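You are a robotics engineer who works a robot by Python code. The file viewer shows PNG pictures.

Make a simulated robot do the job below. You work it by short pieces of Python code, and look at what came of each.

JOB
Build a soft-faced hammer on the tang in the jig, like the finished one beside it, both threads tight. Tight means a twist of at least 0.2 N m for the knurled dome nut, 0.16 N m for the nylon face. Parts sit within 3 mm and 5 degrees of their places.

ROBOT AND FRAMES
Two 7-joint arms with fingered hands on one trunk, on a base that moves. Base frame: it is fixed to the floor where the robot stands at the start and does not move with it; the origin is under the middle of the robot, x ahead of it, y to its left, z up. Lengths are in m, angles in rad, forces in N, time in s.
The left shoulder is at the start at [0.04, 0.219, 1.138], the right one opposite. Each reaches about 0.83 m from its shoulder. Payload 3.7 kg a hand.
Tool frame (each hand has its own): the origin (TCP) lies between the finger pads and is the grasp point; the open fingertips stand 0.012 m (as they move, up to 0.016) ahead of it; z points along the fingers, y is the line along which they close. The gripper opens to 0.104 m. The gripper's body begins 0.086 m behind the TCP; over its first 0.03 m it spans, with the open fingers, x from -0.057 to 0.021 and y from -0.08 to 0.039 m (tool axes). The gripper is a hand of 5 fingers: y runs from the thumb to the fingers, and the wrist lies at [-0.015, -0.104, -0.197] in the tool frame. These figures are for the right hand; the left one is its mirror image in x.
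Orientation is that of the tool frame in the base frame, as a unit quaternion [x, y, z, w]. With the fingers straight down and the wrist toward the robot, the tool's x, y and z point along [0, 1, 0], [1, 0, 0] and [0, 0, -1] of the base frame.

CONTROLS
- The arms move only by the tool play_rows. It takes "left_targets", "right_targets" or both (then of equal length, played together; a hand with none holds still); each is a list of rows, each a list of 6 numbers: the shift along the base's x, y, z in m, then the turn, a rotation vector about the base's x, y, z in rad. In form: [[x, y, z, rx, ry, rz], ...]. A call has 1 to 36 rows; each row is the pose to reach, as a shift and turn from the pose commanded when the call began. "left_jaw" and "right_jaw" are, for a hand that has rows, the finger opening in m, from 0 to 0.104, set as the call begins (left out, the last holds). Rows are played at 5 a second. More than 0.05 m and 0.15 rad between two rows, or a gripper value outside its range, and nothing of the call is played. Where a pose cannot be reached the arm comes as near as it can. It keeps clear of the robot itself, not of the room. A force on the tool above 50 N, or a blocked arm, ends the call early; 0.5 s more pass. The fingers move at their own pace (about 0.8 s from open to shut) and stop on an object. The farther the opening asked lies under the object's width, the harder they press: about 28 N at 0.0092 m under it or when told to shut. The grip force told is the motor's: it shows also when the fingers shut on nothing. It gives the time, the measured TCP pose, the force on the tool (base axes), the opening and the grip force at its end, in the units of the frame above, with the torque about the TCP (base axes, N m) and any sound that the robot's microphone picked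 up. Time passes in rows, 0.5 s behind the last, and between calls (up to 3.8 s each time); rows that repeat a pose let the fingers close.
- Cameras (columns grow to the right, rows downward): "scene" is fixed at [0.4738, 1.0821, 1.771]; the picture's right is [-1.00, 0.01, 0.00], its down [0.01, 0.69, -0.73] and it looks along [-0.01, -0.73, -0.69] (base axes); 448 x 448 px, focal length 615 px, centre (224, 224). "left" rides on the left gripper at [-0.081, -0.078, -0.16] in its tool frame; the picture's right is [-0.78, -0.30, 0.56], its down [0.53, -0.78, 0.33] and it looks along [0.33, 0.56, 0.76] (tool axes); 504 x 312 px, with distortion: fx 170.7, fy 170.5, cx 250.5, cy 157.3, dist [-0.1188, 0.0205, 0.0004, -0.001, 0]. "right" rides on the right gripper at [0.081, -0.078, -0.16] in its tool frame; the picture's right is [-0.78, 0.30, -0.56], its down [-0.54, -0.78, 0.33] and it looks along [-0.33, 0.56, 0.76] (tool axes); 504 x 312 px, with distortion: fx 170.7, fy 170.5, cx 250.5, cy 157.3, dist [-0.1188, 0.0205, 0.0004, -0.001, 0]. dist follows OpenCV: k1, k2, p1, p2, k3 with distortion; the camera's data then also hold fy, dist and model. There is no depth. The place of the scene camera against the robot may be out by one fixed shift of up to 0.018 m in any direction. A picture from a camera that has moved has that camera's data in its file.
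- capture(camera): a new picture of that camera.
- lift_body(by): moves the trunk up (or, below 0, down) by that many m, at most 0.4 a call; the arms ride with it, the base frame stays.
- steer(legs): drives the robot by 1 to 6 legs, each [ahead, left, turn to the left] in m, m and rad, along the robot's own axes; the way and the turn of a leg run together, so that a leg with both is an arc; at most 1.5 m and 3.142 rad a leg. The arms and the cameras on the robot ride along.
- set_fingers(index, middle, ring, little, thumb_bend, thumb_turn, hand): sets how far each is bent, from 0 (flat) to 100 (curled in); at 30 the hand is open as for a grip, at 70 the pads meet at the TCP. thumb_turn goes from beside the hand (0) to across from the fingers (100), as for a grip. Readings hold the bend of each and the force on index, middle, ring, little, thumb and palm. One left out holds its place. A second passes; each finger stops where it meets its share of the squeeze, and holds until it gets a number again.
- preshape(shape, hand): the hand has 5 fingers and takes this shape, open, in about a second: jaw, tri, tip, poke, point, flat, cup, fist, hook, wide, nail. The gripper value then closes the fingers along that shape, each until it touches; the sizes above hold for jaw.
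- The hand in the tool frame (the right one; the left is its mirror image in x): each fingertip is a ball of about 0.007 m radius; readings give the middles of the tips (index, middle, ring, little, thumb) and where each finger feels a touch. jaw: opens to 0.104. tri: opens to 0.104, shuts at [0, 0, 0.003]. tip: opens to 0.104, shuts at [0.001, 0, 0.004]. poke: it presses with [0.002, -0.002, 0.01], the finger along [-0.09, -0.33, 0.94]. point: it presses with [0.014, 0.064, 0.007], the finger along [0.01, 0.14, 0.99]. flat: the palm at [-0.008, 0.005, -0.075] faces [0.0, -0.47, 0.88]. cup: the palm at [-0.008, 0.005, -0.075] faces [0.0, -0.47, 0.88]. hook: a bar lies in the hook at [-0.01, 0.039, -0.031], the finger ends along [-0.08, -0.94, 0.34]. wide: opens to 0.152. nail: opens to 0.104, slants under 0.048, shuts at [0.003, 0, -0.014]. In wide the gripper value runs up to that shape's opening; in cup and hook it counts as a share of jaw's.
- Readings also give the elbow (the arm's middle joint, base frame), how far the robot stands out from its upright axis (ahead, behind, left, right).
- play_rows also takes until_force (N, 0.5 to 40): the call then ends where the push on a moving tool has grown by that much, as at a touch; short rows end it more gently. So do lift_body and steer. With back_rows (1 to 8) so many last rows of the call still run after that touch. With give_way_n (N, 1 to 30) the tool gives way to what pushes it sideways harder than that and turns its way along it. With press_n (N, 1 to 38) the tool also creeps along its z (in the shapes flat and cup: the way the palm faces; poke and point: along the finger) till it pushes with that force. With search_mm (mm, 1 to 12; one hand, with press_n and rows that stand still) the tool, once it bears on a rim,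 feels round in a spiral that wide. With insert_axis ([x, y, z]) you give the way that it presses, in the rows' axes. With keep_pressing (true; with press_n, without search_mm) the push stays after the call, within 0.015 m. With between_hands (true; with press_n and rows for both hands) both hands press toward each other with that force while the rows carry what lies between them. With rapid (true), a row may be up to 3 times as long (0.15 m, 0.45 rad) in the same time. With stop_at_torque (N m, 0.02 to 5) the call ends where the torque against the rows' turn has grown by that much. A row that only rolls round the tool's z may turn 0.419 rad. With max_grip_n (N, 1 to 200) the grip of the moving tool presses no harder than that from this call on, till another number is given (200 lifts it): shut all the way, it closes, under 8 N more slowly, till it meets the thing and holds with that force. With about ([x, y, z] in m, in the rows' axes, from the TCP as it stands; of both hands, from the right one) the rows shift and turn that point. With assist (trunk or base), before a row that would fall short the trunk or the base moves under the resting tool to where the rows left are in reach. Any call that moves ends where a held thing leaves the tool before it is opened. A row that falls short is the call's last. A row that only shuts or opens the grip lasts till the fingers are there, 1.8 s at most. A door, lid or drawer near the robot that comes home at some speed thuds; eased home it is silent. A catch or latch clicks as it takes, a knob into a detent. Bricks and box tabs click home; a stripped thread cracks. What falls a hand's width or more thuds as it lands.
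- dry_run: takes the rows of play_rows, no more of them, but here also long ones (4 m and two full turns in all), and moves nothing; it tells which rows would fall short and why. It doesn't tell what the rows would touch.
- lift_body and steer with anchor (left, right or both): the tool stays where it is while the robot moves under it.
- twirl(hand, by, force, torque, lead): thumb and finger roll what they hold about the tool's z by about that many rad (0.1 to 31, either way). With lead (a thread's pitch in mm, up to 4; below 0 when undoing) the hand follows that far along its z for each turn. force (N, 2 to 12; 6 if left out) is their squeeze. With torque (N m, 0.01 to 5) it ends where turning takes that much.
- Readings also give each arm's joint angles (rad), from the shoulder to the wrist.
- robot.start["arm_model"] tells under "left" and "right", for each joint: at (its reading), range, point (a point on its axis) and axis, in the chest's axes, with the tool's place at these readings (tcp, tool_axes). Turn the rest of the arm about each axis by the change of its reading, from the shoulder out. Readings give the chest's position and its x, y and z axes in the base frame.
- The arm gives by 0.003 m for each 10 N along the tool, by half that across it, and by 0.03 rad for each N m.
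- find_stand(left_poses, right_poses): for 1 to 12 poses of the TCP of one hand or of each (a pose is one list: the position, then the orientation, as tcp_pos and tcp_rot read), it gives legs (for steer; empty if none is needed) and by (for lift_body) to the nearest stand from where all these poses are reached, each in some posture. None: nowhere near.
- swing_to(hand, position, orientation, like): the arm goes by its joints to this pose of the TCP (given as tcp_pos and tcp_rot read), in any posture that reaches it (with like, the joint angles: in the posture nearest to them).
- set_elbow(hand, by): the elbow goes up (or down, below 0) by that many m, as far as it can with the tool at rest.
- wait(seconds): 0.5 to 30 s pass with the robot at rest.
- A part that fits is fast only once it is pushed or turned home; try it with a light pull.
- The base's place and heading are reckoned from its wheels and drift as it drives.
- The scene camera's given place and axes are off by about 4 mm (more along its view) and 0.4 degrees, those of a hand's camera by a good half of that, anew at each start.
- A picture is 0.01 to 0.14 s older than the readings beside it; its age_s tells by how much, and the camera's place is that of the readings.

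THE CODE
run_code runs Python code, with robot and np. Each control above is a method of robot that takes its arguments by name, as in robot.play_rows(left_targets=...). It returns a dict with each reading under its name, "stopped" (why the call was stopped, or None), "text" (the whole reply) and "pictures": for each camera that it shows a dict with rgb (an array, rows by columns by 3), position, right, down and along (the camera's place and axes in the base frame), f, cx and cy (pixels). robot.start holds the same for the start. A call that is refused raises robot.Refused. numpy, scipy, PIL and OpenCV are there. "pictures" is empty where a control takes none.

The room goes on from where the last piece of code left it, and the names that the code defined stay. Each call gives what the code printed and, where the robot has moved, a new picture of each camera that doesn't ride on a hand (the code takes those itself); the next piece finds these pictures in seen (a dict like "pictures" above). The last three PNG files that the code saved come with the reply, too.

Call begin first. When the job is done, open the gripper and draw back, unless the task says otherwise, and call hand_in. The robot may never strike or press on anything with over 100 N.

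Request:
begin()

```text
The code runs in /workdir/runs/start0.
clock: 0.0
left_tcp_pos: [0.3468, 0.3644, 1.1701]
left_tcp_rot: [0.707, 0.707, -0.001, 0.0]
left_contact_force: [-0.6, 0.0, 0.5]
left_ft_torque: [0.0, 0.0, -0.02]
left_finger_gap: 0.1036
left_grip_force: 0.0
left_shape: jaw
left_bend: [30.0, 30.0, 30.0, 30.0, 30.0, 97.0]
left_finger forces: [0.0, 0.0, 0.1, 0.1, 0.0, 0.0]
left_fingertips: [[-0.0054, 0.0577, 0.0039], [0.0112, 0.0589, 0.004], [0.0279, 0.0599, 0.0], [0.0433, 0.0563, -0.0192], [0.0003, -0.0585, 0.0019]]
left_joint angles: [0.262, 1.803, 0.475, 2.073, 1.798, -1.538, 0.597]
left_elbow: [0.0358, 0.5258, 1.2247]
right_tcp_pos: [0.4258, 0.0132, 1.1375]
right_tcp_rot: [0.707, 0.707, -0.001, 0.0]
right_contact_force: [-0.1, 1.3, -0.9]
right_ft_torque: [-0.01, 0.0, 0.01]
right_finger_gap: 0.1036
right_grip_force: 0.0
right_shape: jaw
right_bend: [30.0, 30.0, 30.0, 30.0, 30.0, 97.0]
right_finger forces: [0.0, 0.1, 0.0, 0.1, 0.1, 0.0]
right_fingertips: [[0.0053, 0.0585, 0.0032], [-0.0105, 0.0584, 0.0047], [-0.0284, 0.0589, 0.0], [-0.0434, 0.0568, -0.0191], [0.0, -0.0588, 0.0019]]
right_joint angles: [1.969, 0.279, -1.328, 1.824, -1.765, 1.792, -1.646]
right_elbow: [0.3261, -0.2846, 1.2601]
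trunk travel left (down, up): [-0.375, 0.096]
robot x, y, heading: [0.0004, -0.0002, 0.003]
stands out: [0.502, 0.36, 0.601, 0.346]
chest position: [0.0012, 0.0014, 1.1378]
chest axes: [[1.0, 0.0, -0.0011], [0.0, 1.0, -0.0018], [0.0011, 0.0018, 1.0]]
at 0 s; pictures: scene
```

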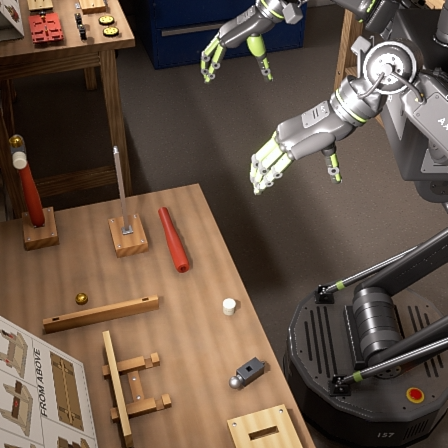

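```python
from PIL import Image
import cv2, json
print(robot.start.keys())
print(robot.start['arm_model'])
def save(img,name,s=1):
    im=Image.fromarray(np.asarray(img).astype(np.uint8))
    if s!=1: im=im.resize((int(im.width*s),int(im.height*s)),Image.LANCZOS)
    im.save(name)
P={}
for c in ['scene','left','right']:
    r=robot.capture(camera=c)
    P[c]=r['pictures'][c]
    print(c,{k:v for k,v in P[c].items() if k!='rgb'})
    save(P[c]['rgb'],c+'.png',2.5 if c=='scene' else 2)
print(r['text'])
```

```text
dict_keys(['stopped', 'text', 'clock', 'left_tcp_pos', 'left_tcp_rot', 'left_contact_force', 'left_ft_torque', 'left_finger_gap', 'left_grip_force', 'left_shape', 'left_bend', 'left_finger forces', 'left_fingertips', 'left_joint angles', 'left_elbow', 'right_tcp_pos', 'right_tcp_rot', 'right_contact_force', 'right_ft_torque', 'right_finger_gap', 'right_grip_force', 'right_shape', 'right_bend', 'right_finger forces', 'right_fingertips', 'right_joint angles', 'right_elbow', 'trunk travel left (down, up)', 'robot x, y, heading', 'stands out', 'chest position', 'chest axes', 'pictures', 'arm_model'])
{'left': {'at': [0.2625, 1.80327, 0.47386, 2.07363, 1.79751, -1.53746, 0.59603], 'range': [[-1.15192, 2.96706], [-0.40143, 2.56563], [-2.56563, 2.56563], [0.03491, 2.51327], [-2.86234, 2.86234], [-2.00713, 2.00713], [-3.00197, 3.00197]], 'point': [[0.0388, 0.1486, 0.0009], [0.0388, 0.2171, 0.001], [0.0331, 0.3097, 0.0224], [0.0347, 0.5235, 0.0853], [0.1045, 0.4869, 0.1397], [0.24, 0.375, 0.2334], [0.2731, 0.3751, 0.1895]], 'axis': [[0.0, -1.0, -0.0018], [0.9655, -0.0005, 0.2605], [0.06, -0.9727, -0.2242], [0.6661, 0.2063, -0.7167], [-0.6803, 0.5619, -0.4706], [-0.4476, -0.8269, -0.3404], [-0.6027, -0.0022, 0.7979]], 'slides': [False, False, False, False, False, False, False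], 'tcp': [0.3446, 0.3605, 0.0363], 'tool_axes': [[-0.0005, 1.0, 0.0024], [1.0, 0.0005, 0.0011], [0.0011, 0.0024, -1.0]]}, 'right': {'at': [1.96786, 0.27908, -1.32837, 1.82439, -1.764, 1.7928, -1.64654], 'range': [[-1.15192, 2.96706], [-0.40143, 2.56563], [-2.56563, 2.56563], [0.03491, 2.51327], [-2.86234, 2.86234], [-2.00713, 2.00713], [-3.00197, 3.00197]], 'point': [[0.0388, -0.1527, 0.0004], [0.0388, -0.2212, 0.0002], [0.1231, -0.2475, 0.0357], [0.323, -0.2901, 0.1248], [0.334, -0.1997, 0.1545], [0.3193, -0.0062, 0.1989], [0.3525, -0.0061, 0.155]], 'axis': [[0.0, -1.0, -0.0018], [0.3877, 0.0016, -0.9218], [0.8861, -0.2762, 0.3722], [-0.4373, -0.2323, 0.8688], [-0.0737, 0.9721, 0.2229], [-0.7957, 0.0774, -0.6007], [0.6027, 0.0022, -0.798]], 'slides': [False, False, False, False, False, False, False], 'tcp': [0.424, 0.0093, 0.0018], 'tool_axes': [[0.0001, 1.0, 0.0028], [1.0, -0.0001, 0.0011], [0.0011, 0.0028, -1.0]]}}
scene {'position': array([0.4738, 1.0821, 1.771 ]), 'right': array([-1.    ,  0.0091,  0.    ]), 'down': array([ 0.0062,  0.6858, -0.7278]), 'along': array([-0.0066, -0.7278, -0.6858]), 'f': 615.4, 'cx': 224.0, 'cy': 224.0, 'age_s': 0.118}
left {'position': array([0.2685, 0.2838, 1.331 ]), 'right': array([-0.2947, -0.7785, -0.5542]), 'down': array([-0.7783,  0.5321, -0.3335]), 'along': array([ 0.5545,  0.3331, -0.7626]), 'f': 170.7, 'cx': 250.5, 'cy': 157.3, 'fy': 170.5, 'dist': array([-0.1188,  0.0205,  0.0004, -0.001 ,  0.    ]), 'model': 'radial', 'age_s': 0.093}
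right {'position': array([0.3477, 0.095 , 1.2969]), 'right': array([ 0.2967, -0.7757,  0.5569]), 'down': array([-0.7771, -0.5351, -0.3312]), 'along': array([ 0.555 , -0.3346, -0.7616]), 'f': 170.7, 'cx': 250.5, 'cy': 157.3, 'fy': 170.5, 'dist': array([-0.1188,  0.0205,  0.0004, -0.001 ,  0.    ]), 'model': 'radial', 'age_s': 0.089}
taken
at 0 s; pictures: scene.png, left.png, right.png
```

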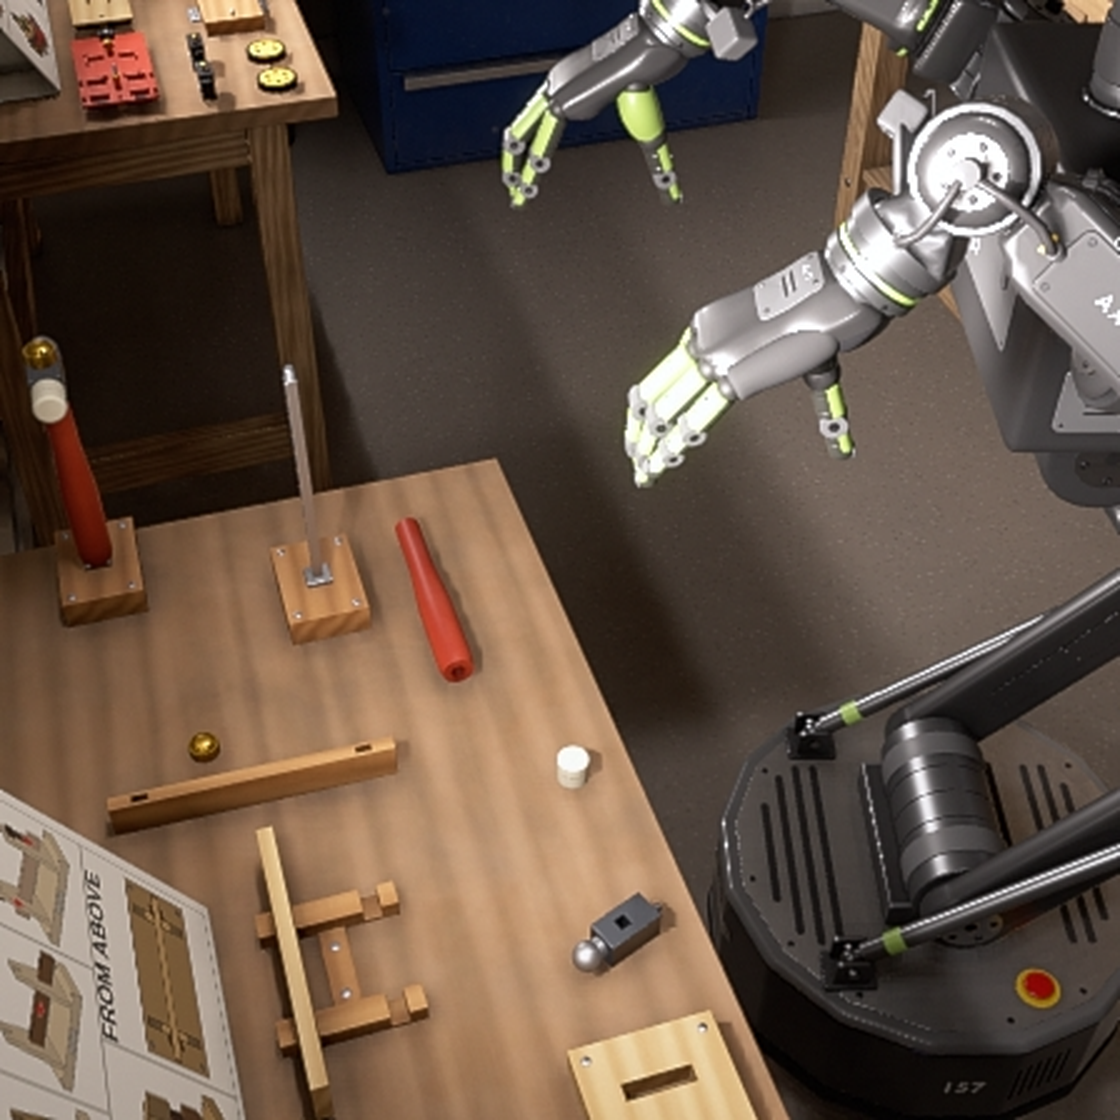

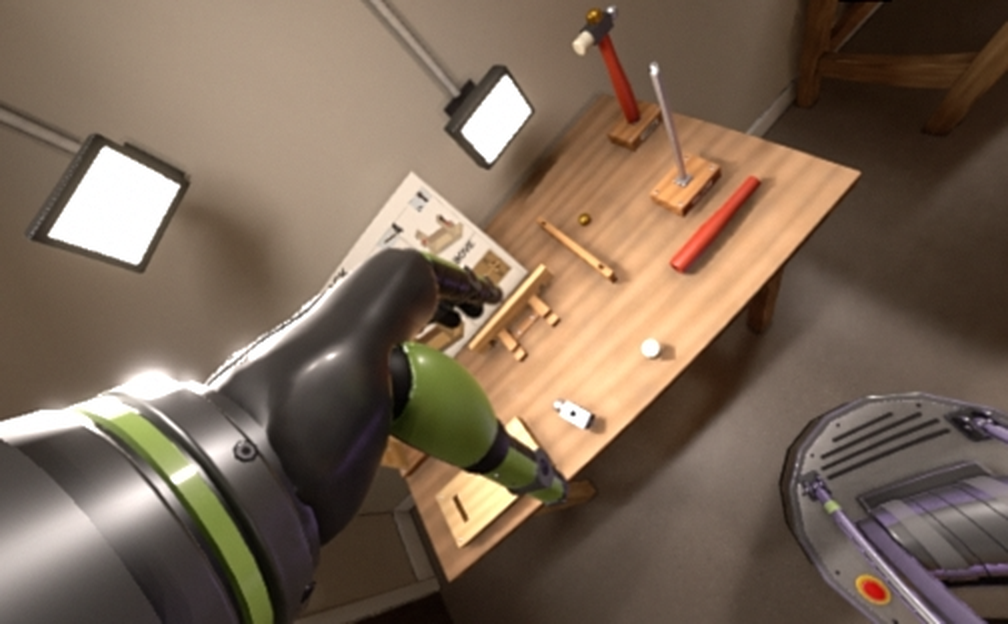

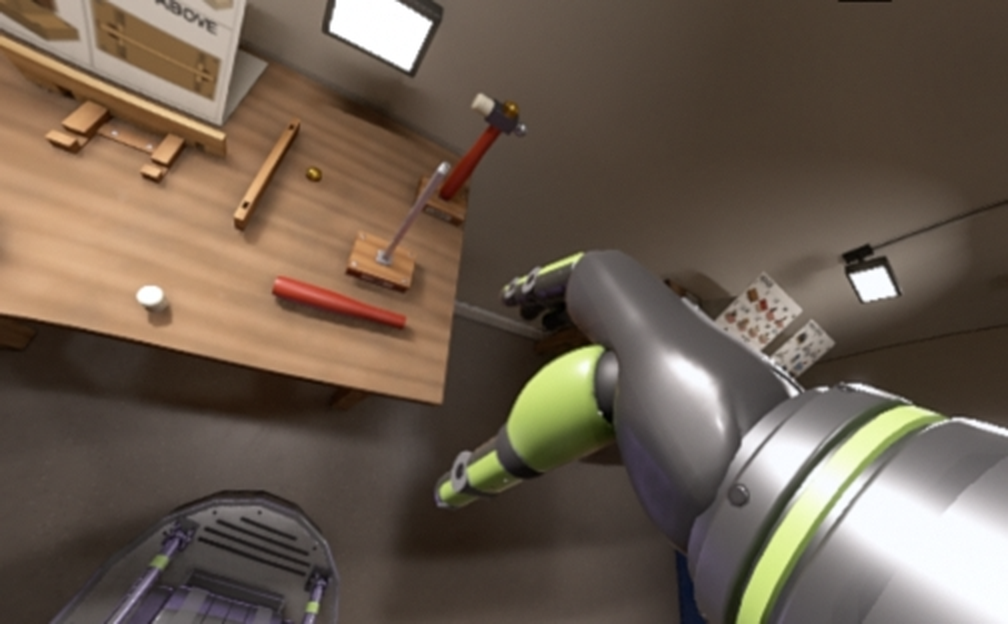

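```python
from scipy.spatial.transform import Rotation as Ro
np.set_printoptions(precision=4,suppress=True,linewidth=150)
def Kof(p):
    return np.array([[p['f'],0,p['cx']],[0,p.get('fy',p['f']),p['cy']],[0,0,1.]])
def Dof(p): return np.array(p.get('dist',np.zeros(5)),float)
def ray(p,u,v):
    x=cv2.undistortPointsIter(np.array([[[u,v]]],float),Kof(p),Dof(p),None,None,(cv2.TERM_CRITERIA_COUNT|cv2.TERM_CRITERIA_EPS,100,1e-9))[0,0]
    d=np.array(p['right'])*x[0]+np.array(p['down'])*x[1]+np.array(p['along'])
    return np.array(p['position']),d/np.linalg.norm(d)
def proj(p,X):
    X=np.atleast_2d(X)-np.array(p['position'])
    C=np.stack([X@p['right'],X@p['down'],X@p['along']],1)
    uv,_=cv2.projectPoints(C,np.zeros(3),np.zeros(3),Kof(p),Dof(p))
    return uv[:,0]
def tri(obs):
    A=np.zeros((3,3));b=np.zeros(3);rs=[]
    for p,u,v in obs:
        o,d=ray(p,u,v);M=np.eye(3)-np.outer(d,d);A+=M;b+=M@o;rs.append((o,M))
    X=np.linalg.solve(A,b)
    return X,np.array([np.linalg.norm(M@(X-o)) for o,M in rs])
def onz(p,u,v,z):
    o,d=ray(p,u,v);return o+d*(z-o[2])/d[2]
def crop(p,u,v,w,h=None,s=6,name='c.png',grid=True,ret=False):
    from PIL import ImageDraw
    h=h or w
    x0=int(round(u-w/2));y0=int(round(v-h/2))
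    im=Image.fromarray(p['rgb'].astype(np.uint8)).crop((x0,y0,x0+w,y0+h)).resize((w*s,h*s),Image.BICUBIC)
    if grid:
        d=ImageDraw.Draw(im)
        st=10 if w<=130 else 20
        for x in range((x0//st+1)*st,x0+w,st):
            X=(x-x0+.5)*s; d.line([(X,0),(X,8)],fill=(0,255,255)); d.text((X+2,8),str(x),fill=(0,255,255))
        for y in range((y0//st+1)*st,y0+h,st):
            Y=(y-y0+.5)*s; d.line([(0,Y),(8,Y)],fill=(0,255,255)); d.text((10,Y-5),str(y),fill=(0,255,255))
    if ret: return im
    im.save(name)
S,L,R=P['scene'],P['left'],P['right']
pts={'tangtop':[(290,372),(654,67),(444,167)],'tangbase':[(317,575),(683,180),(383,257)],'nut':[(204,746),(585,218),(314,174)],'face':[(572,758),(651,347),(150,294)],
'corner':[(497,459),(860,172),(442,403)],'hthin':[(407,524),(755,180),(404,322)],'hthick':[(456,668),(678,266),(277,287)],'refnut':[(40,352),(595,17),(511,109)],'refface':[(49,402),(580,47),(479,101)]}
for k,v in pts.items():
    X,e=tri([(S,v[0][0]/2.5-.5,v[0][1]/2.5-.5),(L,v[1][0]/2-.5,v[1][1]/2-.5),(R,v[2][0]/2-.5,v[2][1]/2-.5)])
    print(k,X,e)
print(tri([(S,623/2.5,920/2.5),(L,572/2,411/2)]))
crop(S,90,210,190,170,6,'a.png')
crop(S,230,340,110,120,8,'b.png')
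```

```text
tangtop [0.6692 0.1028 1.0397] [0.0144 0.0051 0.0111]
tangbase [0.6669 0.1059 0.8229] [0.0168 0.0069 0.0118]
nut [0.7444 0.277  0.7979] [0.0147 0.0051 0.0124]
face [0.4457 0.3026 0.8185] [0.0127 0.0055 0.0084]
corner [ 0.5146 -0.0882  0.7976] [0.014  0.0055 0.0092]
hthin [0.5939 0.0254 0.8124] [0.0156 0.0067 0.0105]
hthick [0.5405 0.2002 0.8088] [0.0154 0.0053 0.0112]
refnut [0.8729 0.0782 1.0394] [0.0156 0.007  0.0116]
refface [0.8582 0.1228 1.0232] [0.0161 0.0067 0.0115]
(array([0.4166, 0.452 , 0.8156]), array([0.0062, 0.0062]))
at 0 s; pictures: a.png, b.png
```

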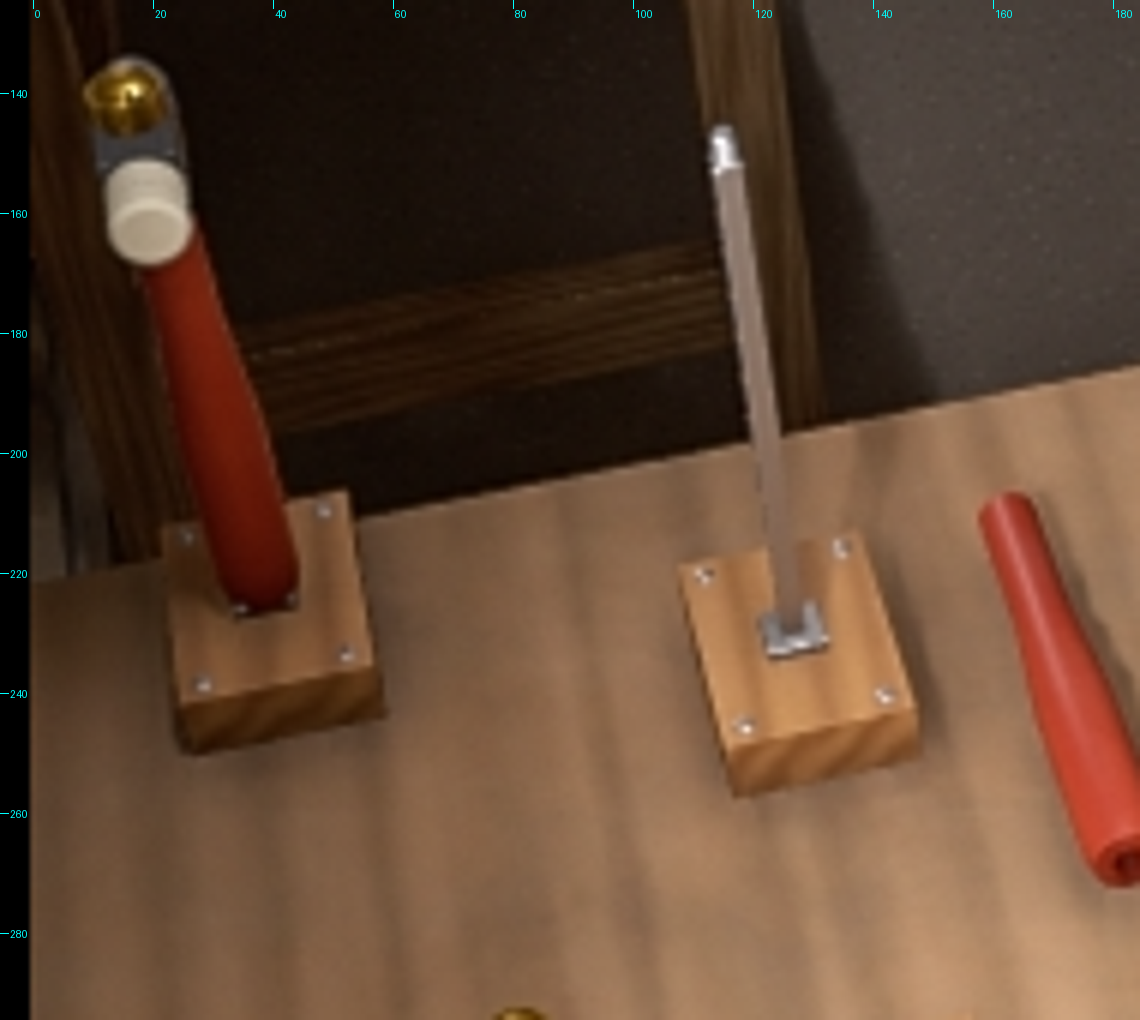

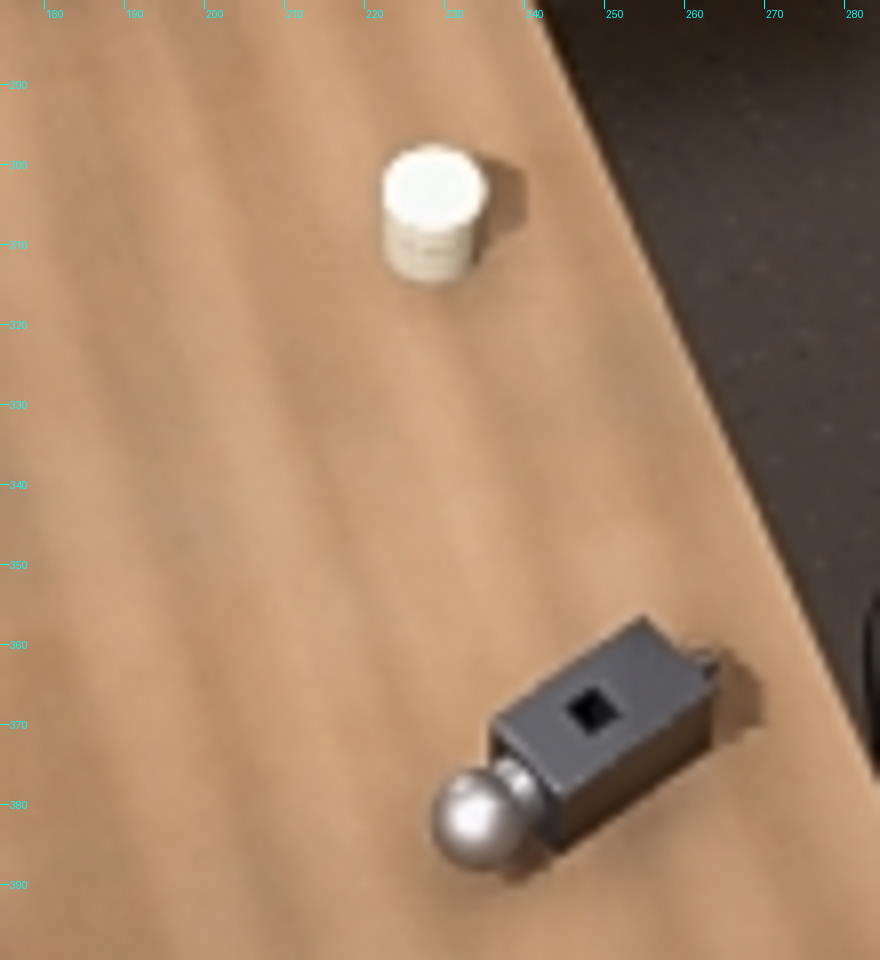

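```python
for k,v in pts.items():
    X,e=tri([(L,v[1][0]/2-.5,v[1][1]/2-.5),(R,v[2][0]/2-.5,v[2][1]/2-.5)])
    o,d=ray(S,v[0][0]/2.5-.5,v[0][1]/2.5-.5); off=(X-o)-d*((X-o)@d)
    print(k,X,e,off)
last=robot.start
def upd(r):
    global last
    last=r; return r
def pose(h,r=None):
    r=r or last
    return np.array(r[h+'_tcp_pos'],float),Ro.from_quat(r[h+'_tcp_rot'])
R0=Ro.from_matrix(np.array([[0,1,0],[1,0,0],[0,0,-1.]]).T)
def down(yaw): return Ro.from_euler('z',yaw,degrees=True)*R0
def axes(x=None,y=None,z=None):
    n=lambda a:np.array(a,float)/np.linalg.norm(a)
    if x is None: z=n(z);y=n(np.array(y)-z*(z@y));x=np.cross(y,z)
    elif y is None: z=n(z);x=n(np.array(x)-z*(z@x));y=np.cross(z,x)
    return Ro.from_matrix(np.array([x,y,z]).T)
def mkrows(p0,r0,p1,r1,ds=0.03,da=0.1,hold=0):
    dp=np.array(p1)-p0; rv=(r1*r0.inv()).as_rotvec()
    n=int(max(1,np.ceil(np.linalg.norm(dp)/ds),np.ceil(np.linalg.norm(rv)/da)))
    rows=[list(np.r_[dp,rv]*(i+1)/n) for i in range(n)]
    return rows+[rows[-1]]*hold
def dry(h,p1,r1,p0=None):
    p,r=pose(h); rows=mkrows(p,r,p1,r1,0.05,0.15)
    return robot.dry_run(**{h+'_targets':rows})['text']
def PQ(p,r): return list(map(float,p))+list(map(float,r.as_quat()))
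def side(a): 
    a=np.radians(a); return axes(x=[0,0,-1],z=[np.cos(a),np.sin(a),0])
tests={'handle':([0.567,0.113,0.81],down(17)),'hup':([0.667,0.105,1.15],side(-60)),'hdn':([0.667,0.105,0.92],side(-60)),'head':([0.417,0.452,0.81],down(-46)),'headT':([0.667,0.105,1.06],down(17)),'nut':([0.744,0.277,0.80],down(-20)),'face':([0.445,0.30,0.81],down(0)),'faceT':([0.655,0.145,1.02],side(-73))}
for k,(p,r) in tests.items():
    print(k,robot.find_stand(left_poses=[PQ(p,r)])['text'])
print(robot.find_stand(left_poses=[PQ(*v) for v in tests.values()])['text'])
```

```text
tangtop [0.6469 0.1092 1.0488] [0.0013 0.0013] [-0.029   0.0005 -0.0089]
tangbase [0.643  0.1122 0.8429] [0.0002 0.0002] [-0.0341 -0.004  -0.0033]
nut [0.7151 0.2741 0.8224] [0.0017 0.0017] [-0.0365 -0.0132  0.0004]
face [0.4357 0.3004 0.8321] [0. 0.] [-0.0226 -0.0059  0.0052]
corner [ 0.5016 -0.0765  0.813 ] [0. 0.] [-0.0243  0.0011 -0.0026]
hthin [0.5747 0.0348 0.8319] [0.0003 0.0003] [-0.0302 -0.002  -0.002 ]
hthick [0.5248 0.2015 0.8257] [0.0012 0.0012] [-0.029  -0.0048  0.002 ]
refnut [0.8357 0.0873 1.05  ] [0.0005 0.0005] [-0.0366 -0.0038 -0.0154]
refface [0.8265 0.1289 1.032 ] [0.0006 0.0006] [-0.0336 -0.0023 -0.0149]
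handle legs: []
by: 0.0
hup legs: []
by: 0.0
hdn legs: []
by: -0.1
head legs: []
by: 0.0
headT legs: [[0.075, 0.0, 0.0]]
by: 0.0
nut legs: [[0.15, 0.075, 0.0]]
by: 0.0
face legs: []
by: 0.0
faceT legs: []
by: 0.0
legs: [[0.225, -0.075, 0.0]]
by: 0.0
at 0 s; pictures: scene
```

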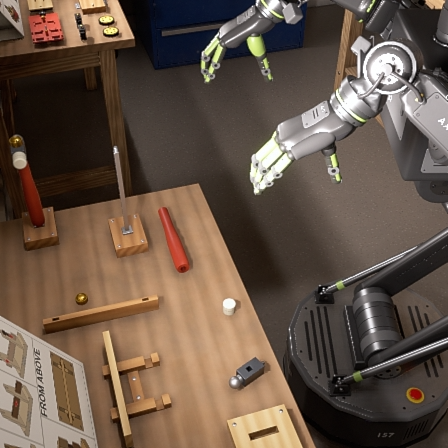

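```python
from scipy.optimize import least_squares
AM=robot.start['arm_model']
def fkc(h,q,full=False):
    m=AM[h]; Rm=np.eye(3); t=np.zeros(3); ps=[]
    for i in range(7):
        a=np.array(m['axis'][i]);a=a/np.linalg.norm(a);p=np.array(m['point'][i])
        ps.append(Rm@p+t)
        Ri=cv2.Rodrigues(a*(q[i]-m['at'][i]))[0]; ti=p-Ri@p
        t=Rm@ti+t; Rm=Rm@Ri
    P_=Rm@np.array(m['tcp'])+t; R_=Rm@np.array(m['tool_axes']).T
    return (P_,R_,np.array(ps)) if full else (P_,R_)
def ik(h,p,r,chest,cyaw=0,seeds=None,n=12):
    Rc=Ro.from_euler('z',cyaw).as_matrix()
    pc=Rc.T@(np.array(p)-chest); rc=Rc.T@r.as_matrix()
    rg=np.array(AM[h]['range']); mid=rg.mean(1); half=(rg[:,1]-rg[:,0])/2
    def f(q,w):
        P_,R_=fkc(h,q)
        return np.r_[(P_-pc)*10,cv2.Rodrigues(R_@rc.T)[0].ravel()*2,w*((q-mid)/half)**3]
    out=[];rng=np.random.default_rng(0)
    seeds=seeds if seeds is not None else [np.array(AM[h]['at'])]+[mid+half*rng.uniform(-.7,.7,7) for _ in range(n)]
    for s in seeds:
        s=np.clip(s,rg[:,0]+1e-3,rg[:,1]-1e-3)
        o=least_squares(f,s,bounds=(rg[:,0],rg[:,1]),args=(0.03,),max_nfev=60)
        e=np.linalg.norm(o.fun[:6]); mg=np.min(np.minimum(o.x-rg[:,0],rg[:,1]-o.x))
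        if e<0.02 and not any(np.abs(o.x-x[1]).max()<0.2 for x in out): out.append((mg,o.x,Rc@fkc(h,o.x,True)[2][3]+chest))
    out.sort(key=lambda x:-x[0]); return out
import time
t0=time.time()
tests={'handle':([0.555,0.115,0.82],down(17)),'hup':([0.655,0.11,1.17],side(-60)),'hdn':([0.655,0.11,0.93],side(-60)),'head':([0.41,0.45,0.82],down(-46)),'headT':([0.655,0.11,1.07],down(17)),'nutT':([0.655,0.11,1.05],down(-40)),'nut':([0.73,0.275,0.81],down(-40)),'face':([0.44,0.30,0.82],down(-30)),'faceT':([0.643,0.15,1.03],side(-73))}
for ch in ([0.15,0,1.138],):
  for k,(p,r) in tests.items():
    o=ik('left',p,r,np.array(ch),n=6)
    print(ch,k)
    for x in o[:3]: print('   %.2f'%x[0],x[1].round(2),x[2].round(2))
print(time.time()-t0)
print(onz(S,283,350,0.25),onz(S,283,350,0.15), onz(S,310,447,0.8),onz(S,198.5,183,0.8))
```

```text
[0.15, 0, 1.138] handle
   0.31 [ 1.32  0.63 -1.77  2.2   0.6  -1.65  1.94] [0.45 0.39 1.07]
   0.17 [ 0.15  0.   -0.46  2.2  -0.37 -1.83  0.58] [0.26 0.21 0.83]
[0.15, 0, 1.138] hup
   0.18 [ 0.58  0.45 -0.21  2.33 -2.68  1.12 -1.24] [0.36 0.35 0.91]
   0.01 [-0.63  2.33  0.51  2.33  2.85  0.87  0.8 ] [0.34 0.44 1.31]
[0.15, 0, 1.138] hdn
   0.48 [ 0.62  0.96 -1.24  2.03  2.22  0.67  0.32] [0.31 0.47 0.98]
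   0.48 [-0.04  0.34 -0.21  2.03  0.5  -0.33  1.42] [0.2  0.32 0.84]
   0.47 [-0.06  0.18 -0.09  2.03 -2.39  0.43 -2.09] [0.19 0.27 0.83]
[0.15, 0, 1.138] head
   0.57 [ 0.31  1.97 -1.18  1.95 -0.22  0.48  1.3 ] [0.16 0.52 1.24]
   0.52 [-0.61  0.77  0.84  1.95  1.54 -1.49 -1.  ] [0.08 0.45 0.95]
   0.52 [-0.64  0.78  0.84  1.95 -1.59  1.46  2.14] [0.07 0.45 0.96]
[0.15, 0, 1.138] headT
   0.49 [ 2.07  0.55 -1.77  1.83  1.35 -1.52  1.57] [0.44 0.36 1.27]
[0.15, 0, 1.138] nutT
   0.23 [ 1.77  0.78 -1.48  1.8  -1.6   1.15 -2.77] [0.42 0.43 1.19]
   0.12 [-0.89  2.45  1.01  1.8   1.87 -0.76  0.31] [0.39 0.41 1.29]
[0.15, 0, 1.138] nut
   1.00 [ 0.9   0.8  -0.89  1.31  1.35 -1.01 -0.42] [0.38 0.44 1.01]
   0.31 [ 0.82  0.75 -0.72  1.31 -1.88  1.09  2.69] [0.38 0.42 0.99]
   0.26 [ 1.09  0.88 -1.22  1.31 -1.62  0.85  2.74] [0.38 0.45 1.04]
[0.15, 0, 1.138] face
   0.10 [1.98 0.04 2.47 2.41 2.12 1.32 0.09] [0.49 0.24 1.25]
   0.10 [ 0.3   1.77 -1.    2.41  0.65 -0.4   0.73] [0.19 0.53 1.19]
   0.10 [ 1.79 -0.16  2.32  2.41 -0.96 -1.57 -2.89] [0.5  0.18 1.2 ]
[0.15, 0, 1.138] faceT
   0.40 [ 1.05  1.27 -1.43  2.12  2.1   0.33  0.75] [0.29 0.51 1.09]
   0.39 [ 0.12  0.65 -0.09  2.12  1.15 -0.52  1.23] [0.24 0.41 0.89]
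   0.39 [ 0.13  0.73 -0.15  2.12 -2.02  0.44 -1.83] [0.24 0.43 0.91]
8.071971893310547
[0.2894 0.0135 0.25  ] [ 0.2773 -0.0568  0.15  ] [0.3264 0.5933 0.8   ] [ 0.5262 -0.097   0.8   ]
at 0 s; pictures: none, as the robot has not moved
```

```python
r=upd(robot.steer(legs=[[0.12,0,0]]))
print(r['text'])
V={}
def cap(c,key=None,s=2,show=True):
    r=robot.capture(camera=c); p=r['pictures'][c]
    if c!='scene':
        p['tcp']=pose(c)
    if key: V[key]=p
    if show: save(p['rgb'],(key or c)+'.png',s)
    return p
cap('left','l1');cap('right','r1')
```

```text
clock: 1.8
left_tcp_pos: [0.4689, 0.3638, 1.1703]
left_tcp_rot: [0.707, 0.707, -0.002, -0.001]
left_contact_force: [0.1, 0.3, 0.5]
left_ft_torque: [-0.01, 0.0, 0.01]
left_finger_gap: 0.1036
left_grip_force: 0.1
left_shape: jaw
left_bend: [30.0, 30.0, 30.0, 30.0, 30.0, 97.0]
left_finger forces: [0.0, 0.0, 0.0, 0.0, 0.0, 0.0]
left_fingertips: [[-0.0054, 0.0577, 0.0039], [0.0112, 0.0589, 0.004], [0.0279, 0.0599, 0.0], [0.0433, 0.0563, -0.0192], [0.0003, -0.0585, 0.0019]]
left_joint angles: [0.262, 1.803, 0.473, 2.072, 1.798, -1.538, 0.595]
left_elbow: [0.1548, 0.5255, 1.2221]
right_tcp_pos: [0.5471, 0.013, 1.1366]
right_tcp_rot: [0.707, 0.707, -0.002, 0.0]
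right_contact_force: [0.2, -0.2, 0.0]
right_ft_torque: [-0.04, 0.01, 0.03]
right_finger_gap: 0.1035
right_grip_force: 0.0
right_shape: jaw
right_bend: [30.0, 30.0, 30.0, 30.0, 30.0, 97.0]
right_finger forces: [0.0, 0.0, 0.0, 0.0, 0.0, 0.0]
right_fingertips: [[0.0053, 0.0585, 0.0032], [-0.0105, 0.0584, 0.0047], [-0.0284, 0.0589, 0.0], [-0.0434, 0.0568, -0.0191], [0.0, -0.0588, 0.0019]]
right_joint angles: [1.967, 0.278, -1.33, 1.82, -1.763, 1.792, -1.648]
right_elbow: [0.4429, -0.2851, 1.2604]
trunk travel left (down, up): [-0.375, 0.096]
robot x, y, heading: [0.1167, 0.0021, 0.0]
stands out: [0.504, 0.359, 0.601, 0.346]
chest position: [0.1218, 0.0023, 1.1381]
chest axes: [[1.0, -0.0001, -0.0023], [0.0001, 1.0, -0.0018], [0.0023, 0.0018, 1.0]]
at 2 s; pictures: scene, l1.png, r1.png
```

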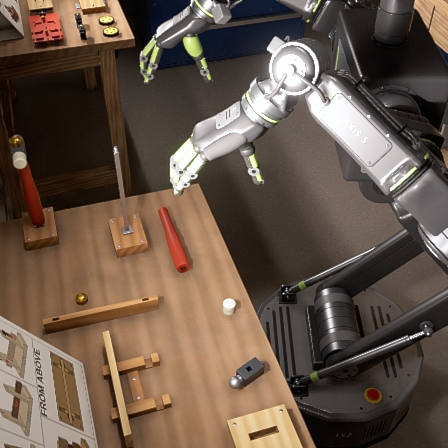

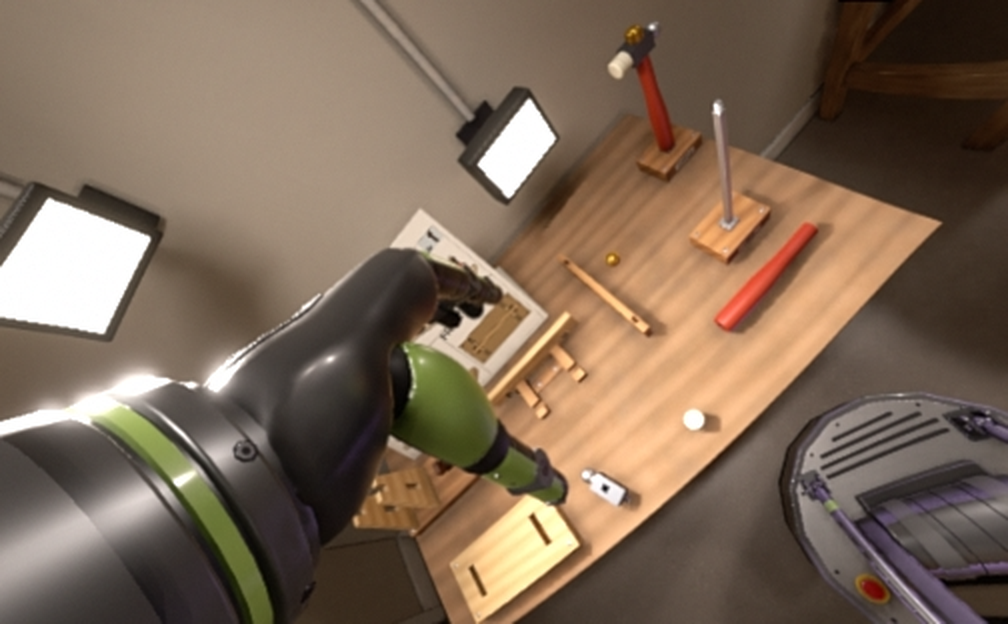

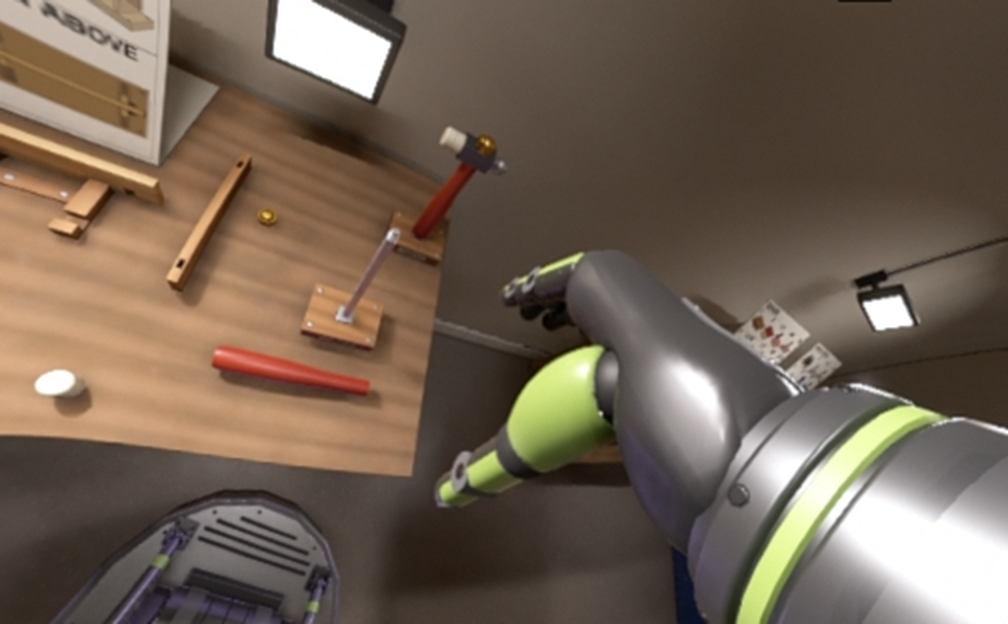

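```python
def brief(h,r=None):
    r=r or last
    p,R_=pose(h,r)
    print(h,'t=%.1f'%r['clock'],'stop:',r['stopped'],'p',p,'F',r[h+'_contact_force'],'T',r[h+'_ft_torque'],'gap',r[h+'_finger_gap'],'grip',r[h+'_grip_force'],'q',np.round(r[h+'_joint angles'],2))
def go(h,p1,r1=None,ds=0.03,da=0.1,hold=1,check=True,quiet=False,**kw):
    p,r=pose(h)
    r1=r if r1 is None else r1
    rows=mkrows(p,r,p1,r1,ds,da,hold)
    assert len(rows)<=36,len(rows)
    if check:
        t=robot.dry_run(**{h+'_targets':rows})['text']
        if 'short' in t and 'No row' not in t and 'no row' not in t: 
            print('DRY:',t); raise Exception('dry')
    if 'jaw' in kw: kw[h+'_jaw']=kw.pop('jaw')
    res=upd(robot.play_rows(**{h+'_targets':rows},**kw))
    if not quiet:
        brief(h); print('    err mm',(pose(h)[0]-p1)*1000,'deg',np.degrees((pose(h)[1]*r1.inv()).as_rotvec()))
    return res
print(dry('right',[0.64,-0.03,1.03],down(0)))
print(dry('left',[0.58,0.30,1.0],down(0)))
```

```text
every row is in reach
right fingertips at the last pose, as now bent (base frame): [[0.696, -0.025, 1.029], [0.697, -0.042, 1.028], [0.697, -0.059, 1.032], [0.695, -0.074, 1.051], [0.579, -0.031, 1.03]]
every row is in reach
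left fingertips at the last pose, as now bent (base frame): [[0.634, 0.294, 0.999], [0.635, 0.311, 0.998], [0.636, 0.328, 1.002], [0.633, 0.343, 1.021], [0.517, 0.3, 0.999]]
at 2 s; pictures: scene
```

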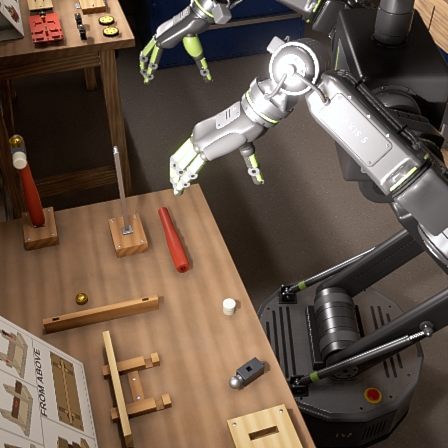

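```python
def go(h,p1,r1=None,ds=0.03,da=0.1,hold=1,check=True,quiet=False,**kw):
    p,r=pose(h); p1=np.array(p1,float)
    r1=r if r1 is None else r1
    rows=mkrows(p,r,p1,r1,ds,da,hold)
    assert len(rows)<=36,len(rows)
    if check:
        t=robot.dry_run(**{h+'_targets':rows})['text']
        if 'every row is in reach' not in t: 
            print('DRY:',t); raise Exception('dry')
    if 'jaw' in kw: kw[h+'_jaw']=kw.pop('jaw')
    res=upd(robot.play_rows(**{h+'_targets':rows},**kw))
    if not quiet:
        brief(h); print('    err mm',((pose(h)[0]-p1)*1000).round(1),'deg',np.degrees((pose(h)[1]*r1.inv()).as_rotvec()).round(2))
    return res
go('right',[0.64,-0.03,1.03],down(0))
cap('right','r2')
go('left',[0.58,0.30,1.0],down(0))
cap('left','l2');cap('right','r2')
print(last['chest position'],last['robot x, y, heading'])
```

```text
right t=4.1 stop: None p [ 0.637  -0.0301  1.0331] F [-0.2, 0.3, 0.0] T [-0.03, 0.03, 0.04] gap 0.1035 grip 0.0 q [ 1.8   0.41 -1.55  1.76 -1.97  1.5  -1.79]
    err mm [-3.  -0.1  3.1] deg [-0.08  0.08  0.  ]
left t=7.1 stop: None p [0.5784 0.299  1.0024] F [0.4, -1.1, 0.3] T [-0.01, -0.01, 0.04] gap 0.1036 grip 0.1 q [-0.45  2.12  0.43  2.12  1.38 -0.83  1.03]
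    err mm [-1.6 -1.   2.4] deg [-0.08  0.08  0.  ]
[0.1205, 0.0013, 1.1384] [0.1166, 0.0021, 0.0]
at 7 s; pictures: scene, l2.png, r2.png
```

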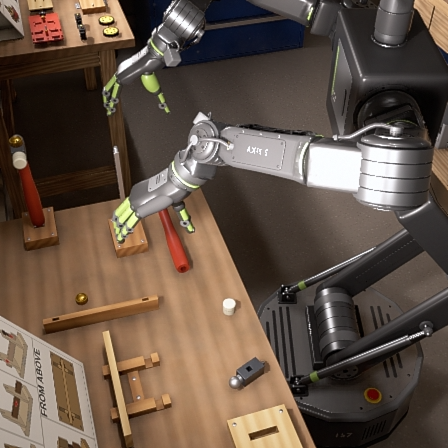

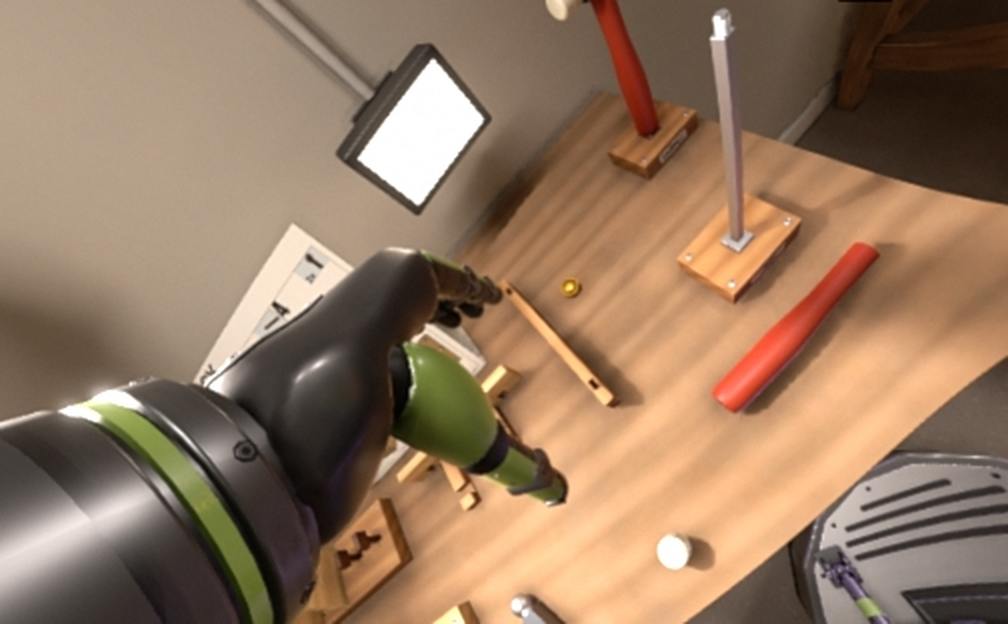

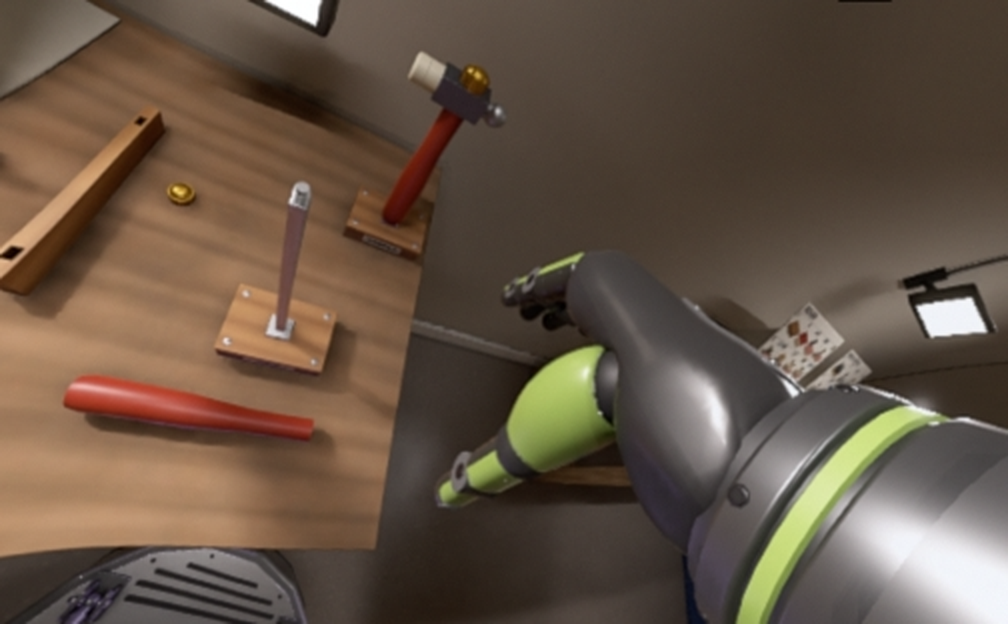

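```python
def settle(h=None,t=0.5):
    upd(robot.wait(seconds=t))
    if h: brief(h)
settle('left');brief('right')
go('left',[0.56,0.25,0.90],down(-25)); settle('left'); cap('left','l3')
go('right',[0.70,0.0,0.98],down(0)); settle('right'); cap('right','r3')
```

```text
left t=7.6 stop: None p [0.5783 0.2985 1.0026] F [-0.3, -0.7, 0.1] T [0.02, -0.01, 0.01] gap 0.1036 grip 0.1 q [-0.45  2.12  0.44  2.12  1.39 -0.83  1.03]
right t=7.6 stop: None p [ 0.637  -0.0302  1.0331] F [0.1, 0.9, 0.1] T [0.01, -0.04, 0.01] gap 0.1035 grip 0.1 q [ 1.8   0.41 -1.55  1.76 -1.97  1.5  -1.78]
left t=9.3 stop: None p [0.5597 0.2488 0.8995] F [-0.3, -0.6, -0.3] T [0.01, -0.02, 0.01] gap 0.1036 grip 0.1 q [-0.77  2.12  0.43  2.16  1.1  -0.49  0.89]
    err mm [-0.3 -1.2 -0.5] deg [ 0.22 -0.13  0.25]
left t=9.8 stop: None p [0.5597 0.2487 0.8992] F [-0.3, 0.7, -0.3] T [-0.01, 0.0, 0.04] gap 0.1036 grip 0.0 q [-0.77  2.12  0.44  2.16  1.1  -0.49  0.89]
right t=10.9 stop: None p [0.7009 0.003  0.9801] F [-0.5, -0.1, 0.8] T [0.02, 0.02, -0.02] gap 0.1035 grip 0.0 q [ 1.7   0.26 -1.61  1.46 -2.06  1.35 -1.88]
    err mm [0.9 3.  0.1] deg [0.24 0.08 0.16]
right t=11.4 stop: None p [0.7011 0.0032 0.9799] F [0.1, 1.4, 0.0] T [0.01, 0.0, 0.0] gap 0.1035 grip 0.1 q [ 1.7   0.26 -1.61  1.46 -2.06  1.35 -1.87]
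at 11 s; pictures: scene, l3.png, r3.png
```

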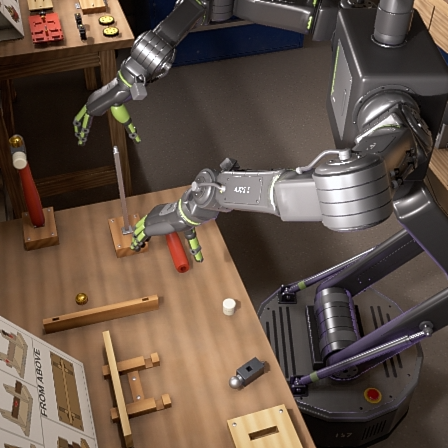

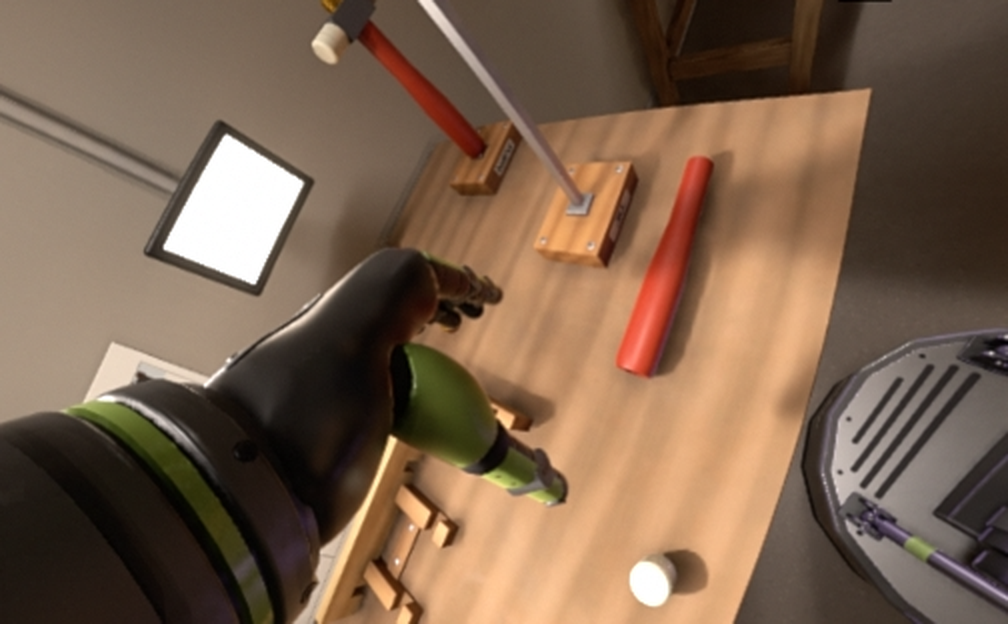

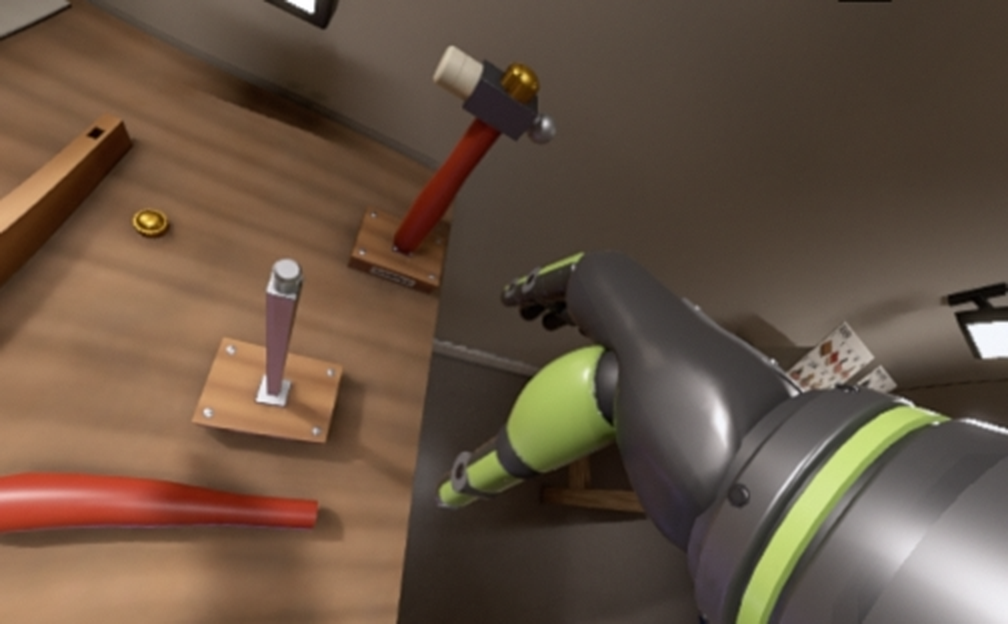

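```python
CAM={'left':np.array([-0.081,-0.078,-0.16]),'right':np.array([0.081,-0.078,-0.16])}
def ypr(yaw,pitch,roll=0): return Ro.from_euler('z',yaw,degrees=True)*Ro.from_euler('y',-pitch,degrees=True)*Ro.from_euler('x',roll,degrees=True)*R0
def tcp_for_cam(h,c,r): return np.array(c)-r.apply(CAM[h])
def handpts(h):
    sg=1 if h=='right' else -1
    o=[]
    for x in np.linspace(-0.05,0.015,4):
        for y,z in [(0.06,0),(0.066,-0.03),(0.055,-0.06),(0.03,-0.09),(0.0,-0.08),(0,-0.12),(-0.03,-0.11)]:
            o.append([sg*x,y,z,0.012])
    for y,z in [(-0.06,0),(-0.058,-0.03),(-0.05,-0.06),(-0.04,-0.09)]: o.append([0,y,z,0.014])
    o.append([-0.015*sg,-0.104,-0.197,0.055]);o.append([-0.015*sg,-0.06,-0.14,0.045]);o.append(list(CAM[h])+[0.035])
    return np.array(o)
OBS={'tang':([0.655,0.108,0.8],[0.655,0.108,1.05],0.008),'ref':([0.855,0.083,0.8],[0.855,0.083,1.05],0.02),'refhead':([0.84,0.13,1.025],[0.865,0.04,1.025],0.02)}
def segd(Pn,a,b):
    a=np.array(a);b=np.array(b);t=np.clip((Pn-a)@(b-a)/((b-a)@(b-a)),0,1);return np.linalg.norm(Pn-(a+t[:,None]*(b-a)),axis=1)
def clear(h,p,r):
    H=handpts(h);W=r.apply(H[:,:3])+p
    d={k:(segd(W,a,b)-H[:,3]-rr).min() for k,(a,b,rr) in OBS.items()}
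    d['table']=(W[:,2]-H[:,3]).min()-0.80
    return d
def pathclear(h,p1,r1):
    p,r=pose(h);out={}
    for row in mkrows(p,r,p1,r1,0.01,0.05):
        d=clear(h,p+row[:3],Ro.from_rotvec(row[3:])*r)
        for k in d: out[k]=round(min(out.get(k,9),float(d[k])),3)
    return out
for c,rr in [([0.56,0.05,1.08],ypr(15,45)),([0.62,-0.03,1.08],ypr(45,30)),([0.55,0.07,1.04],ypr(10,60))]:
    p=tcp_for_cam('right',c,rr);print(p,pathclear('right',p,rr),dry('right',p,rr)[:300])
```

```text
[0.7435 0.0153 1.022 ] {'tang': 0.057, 'ref': 0.055, 'refhead': 0.054, 'table': 0.164} right hand would fall short: row 6 (row 6: joint 5 at its end (1 is at the shoulder); short by 0.009 m and 0.122 rad; another posture of the arm reaches the last pose; with assist the robot looks for a place from which the rows are in reach)
right fingertips at the last pose, as now bent (base frame
[0.7816 0.0171 0.9804] {'tang': 0.057, 'ref': 0.015, 'refhead': -0.004, 'table': 0.136} every row is in reach
right fingertips at the last pose, as now bent (base frame): [[0.813, 0.054, 1.006], [0.826, 0.043, 1.005], [0.837, 0.03, 1.009], [0.84, 0.011, 1.024], [0.746, -0.022, 0.948]]
[0.7389 0.0211 1.0275] {'tang': 0.057, 'ref': 0.066, 'refhead': 0.062, 'table': 0.159} right hand would fall short: row 7, 8 (row 7: joint 3, 5 at its end (1 is at the shoulder); short by 0.003 m and 0.07 rad; another posture of the arm reaches the last pose; with assist the robot looks for a place from which the rows are in reach)
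right fingertips at the last pose, as now bent (base
at 11 s; pictures: scene
```

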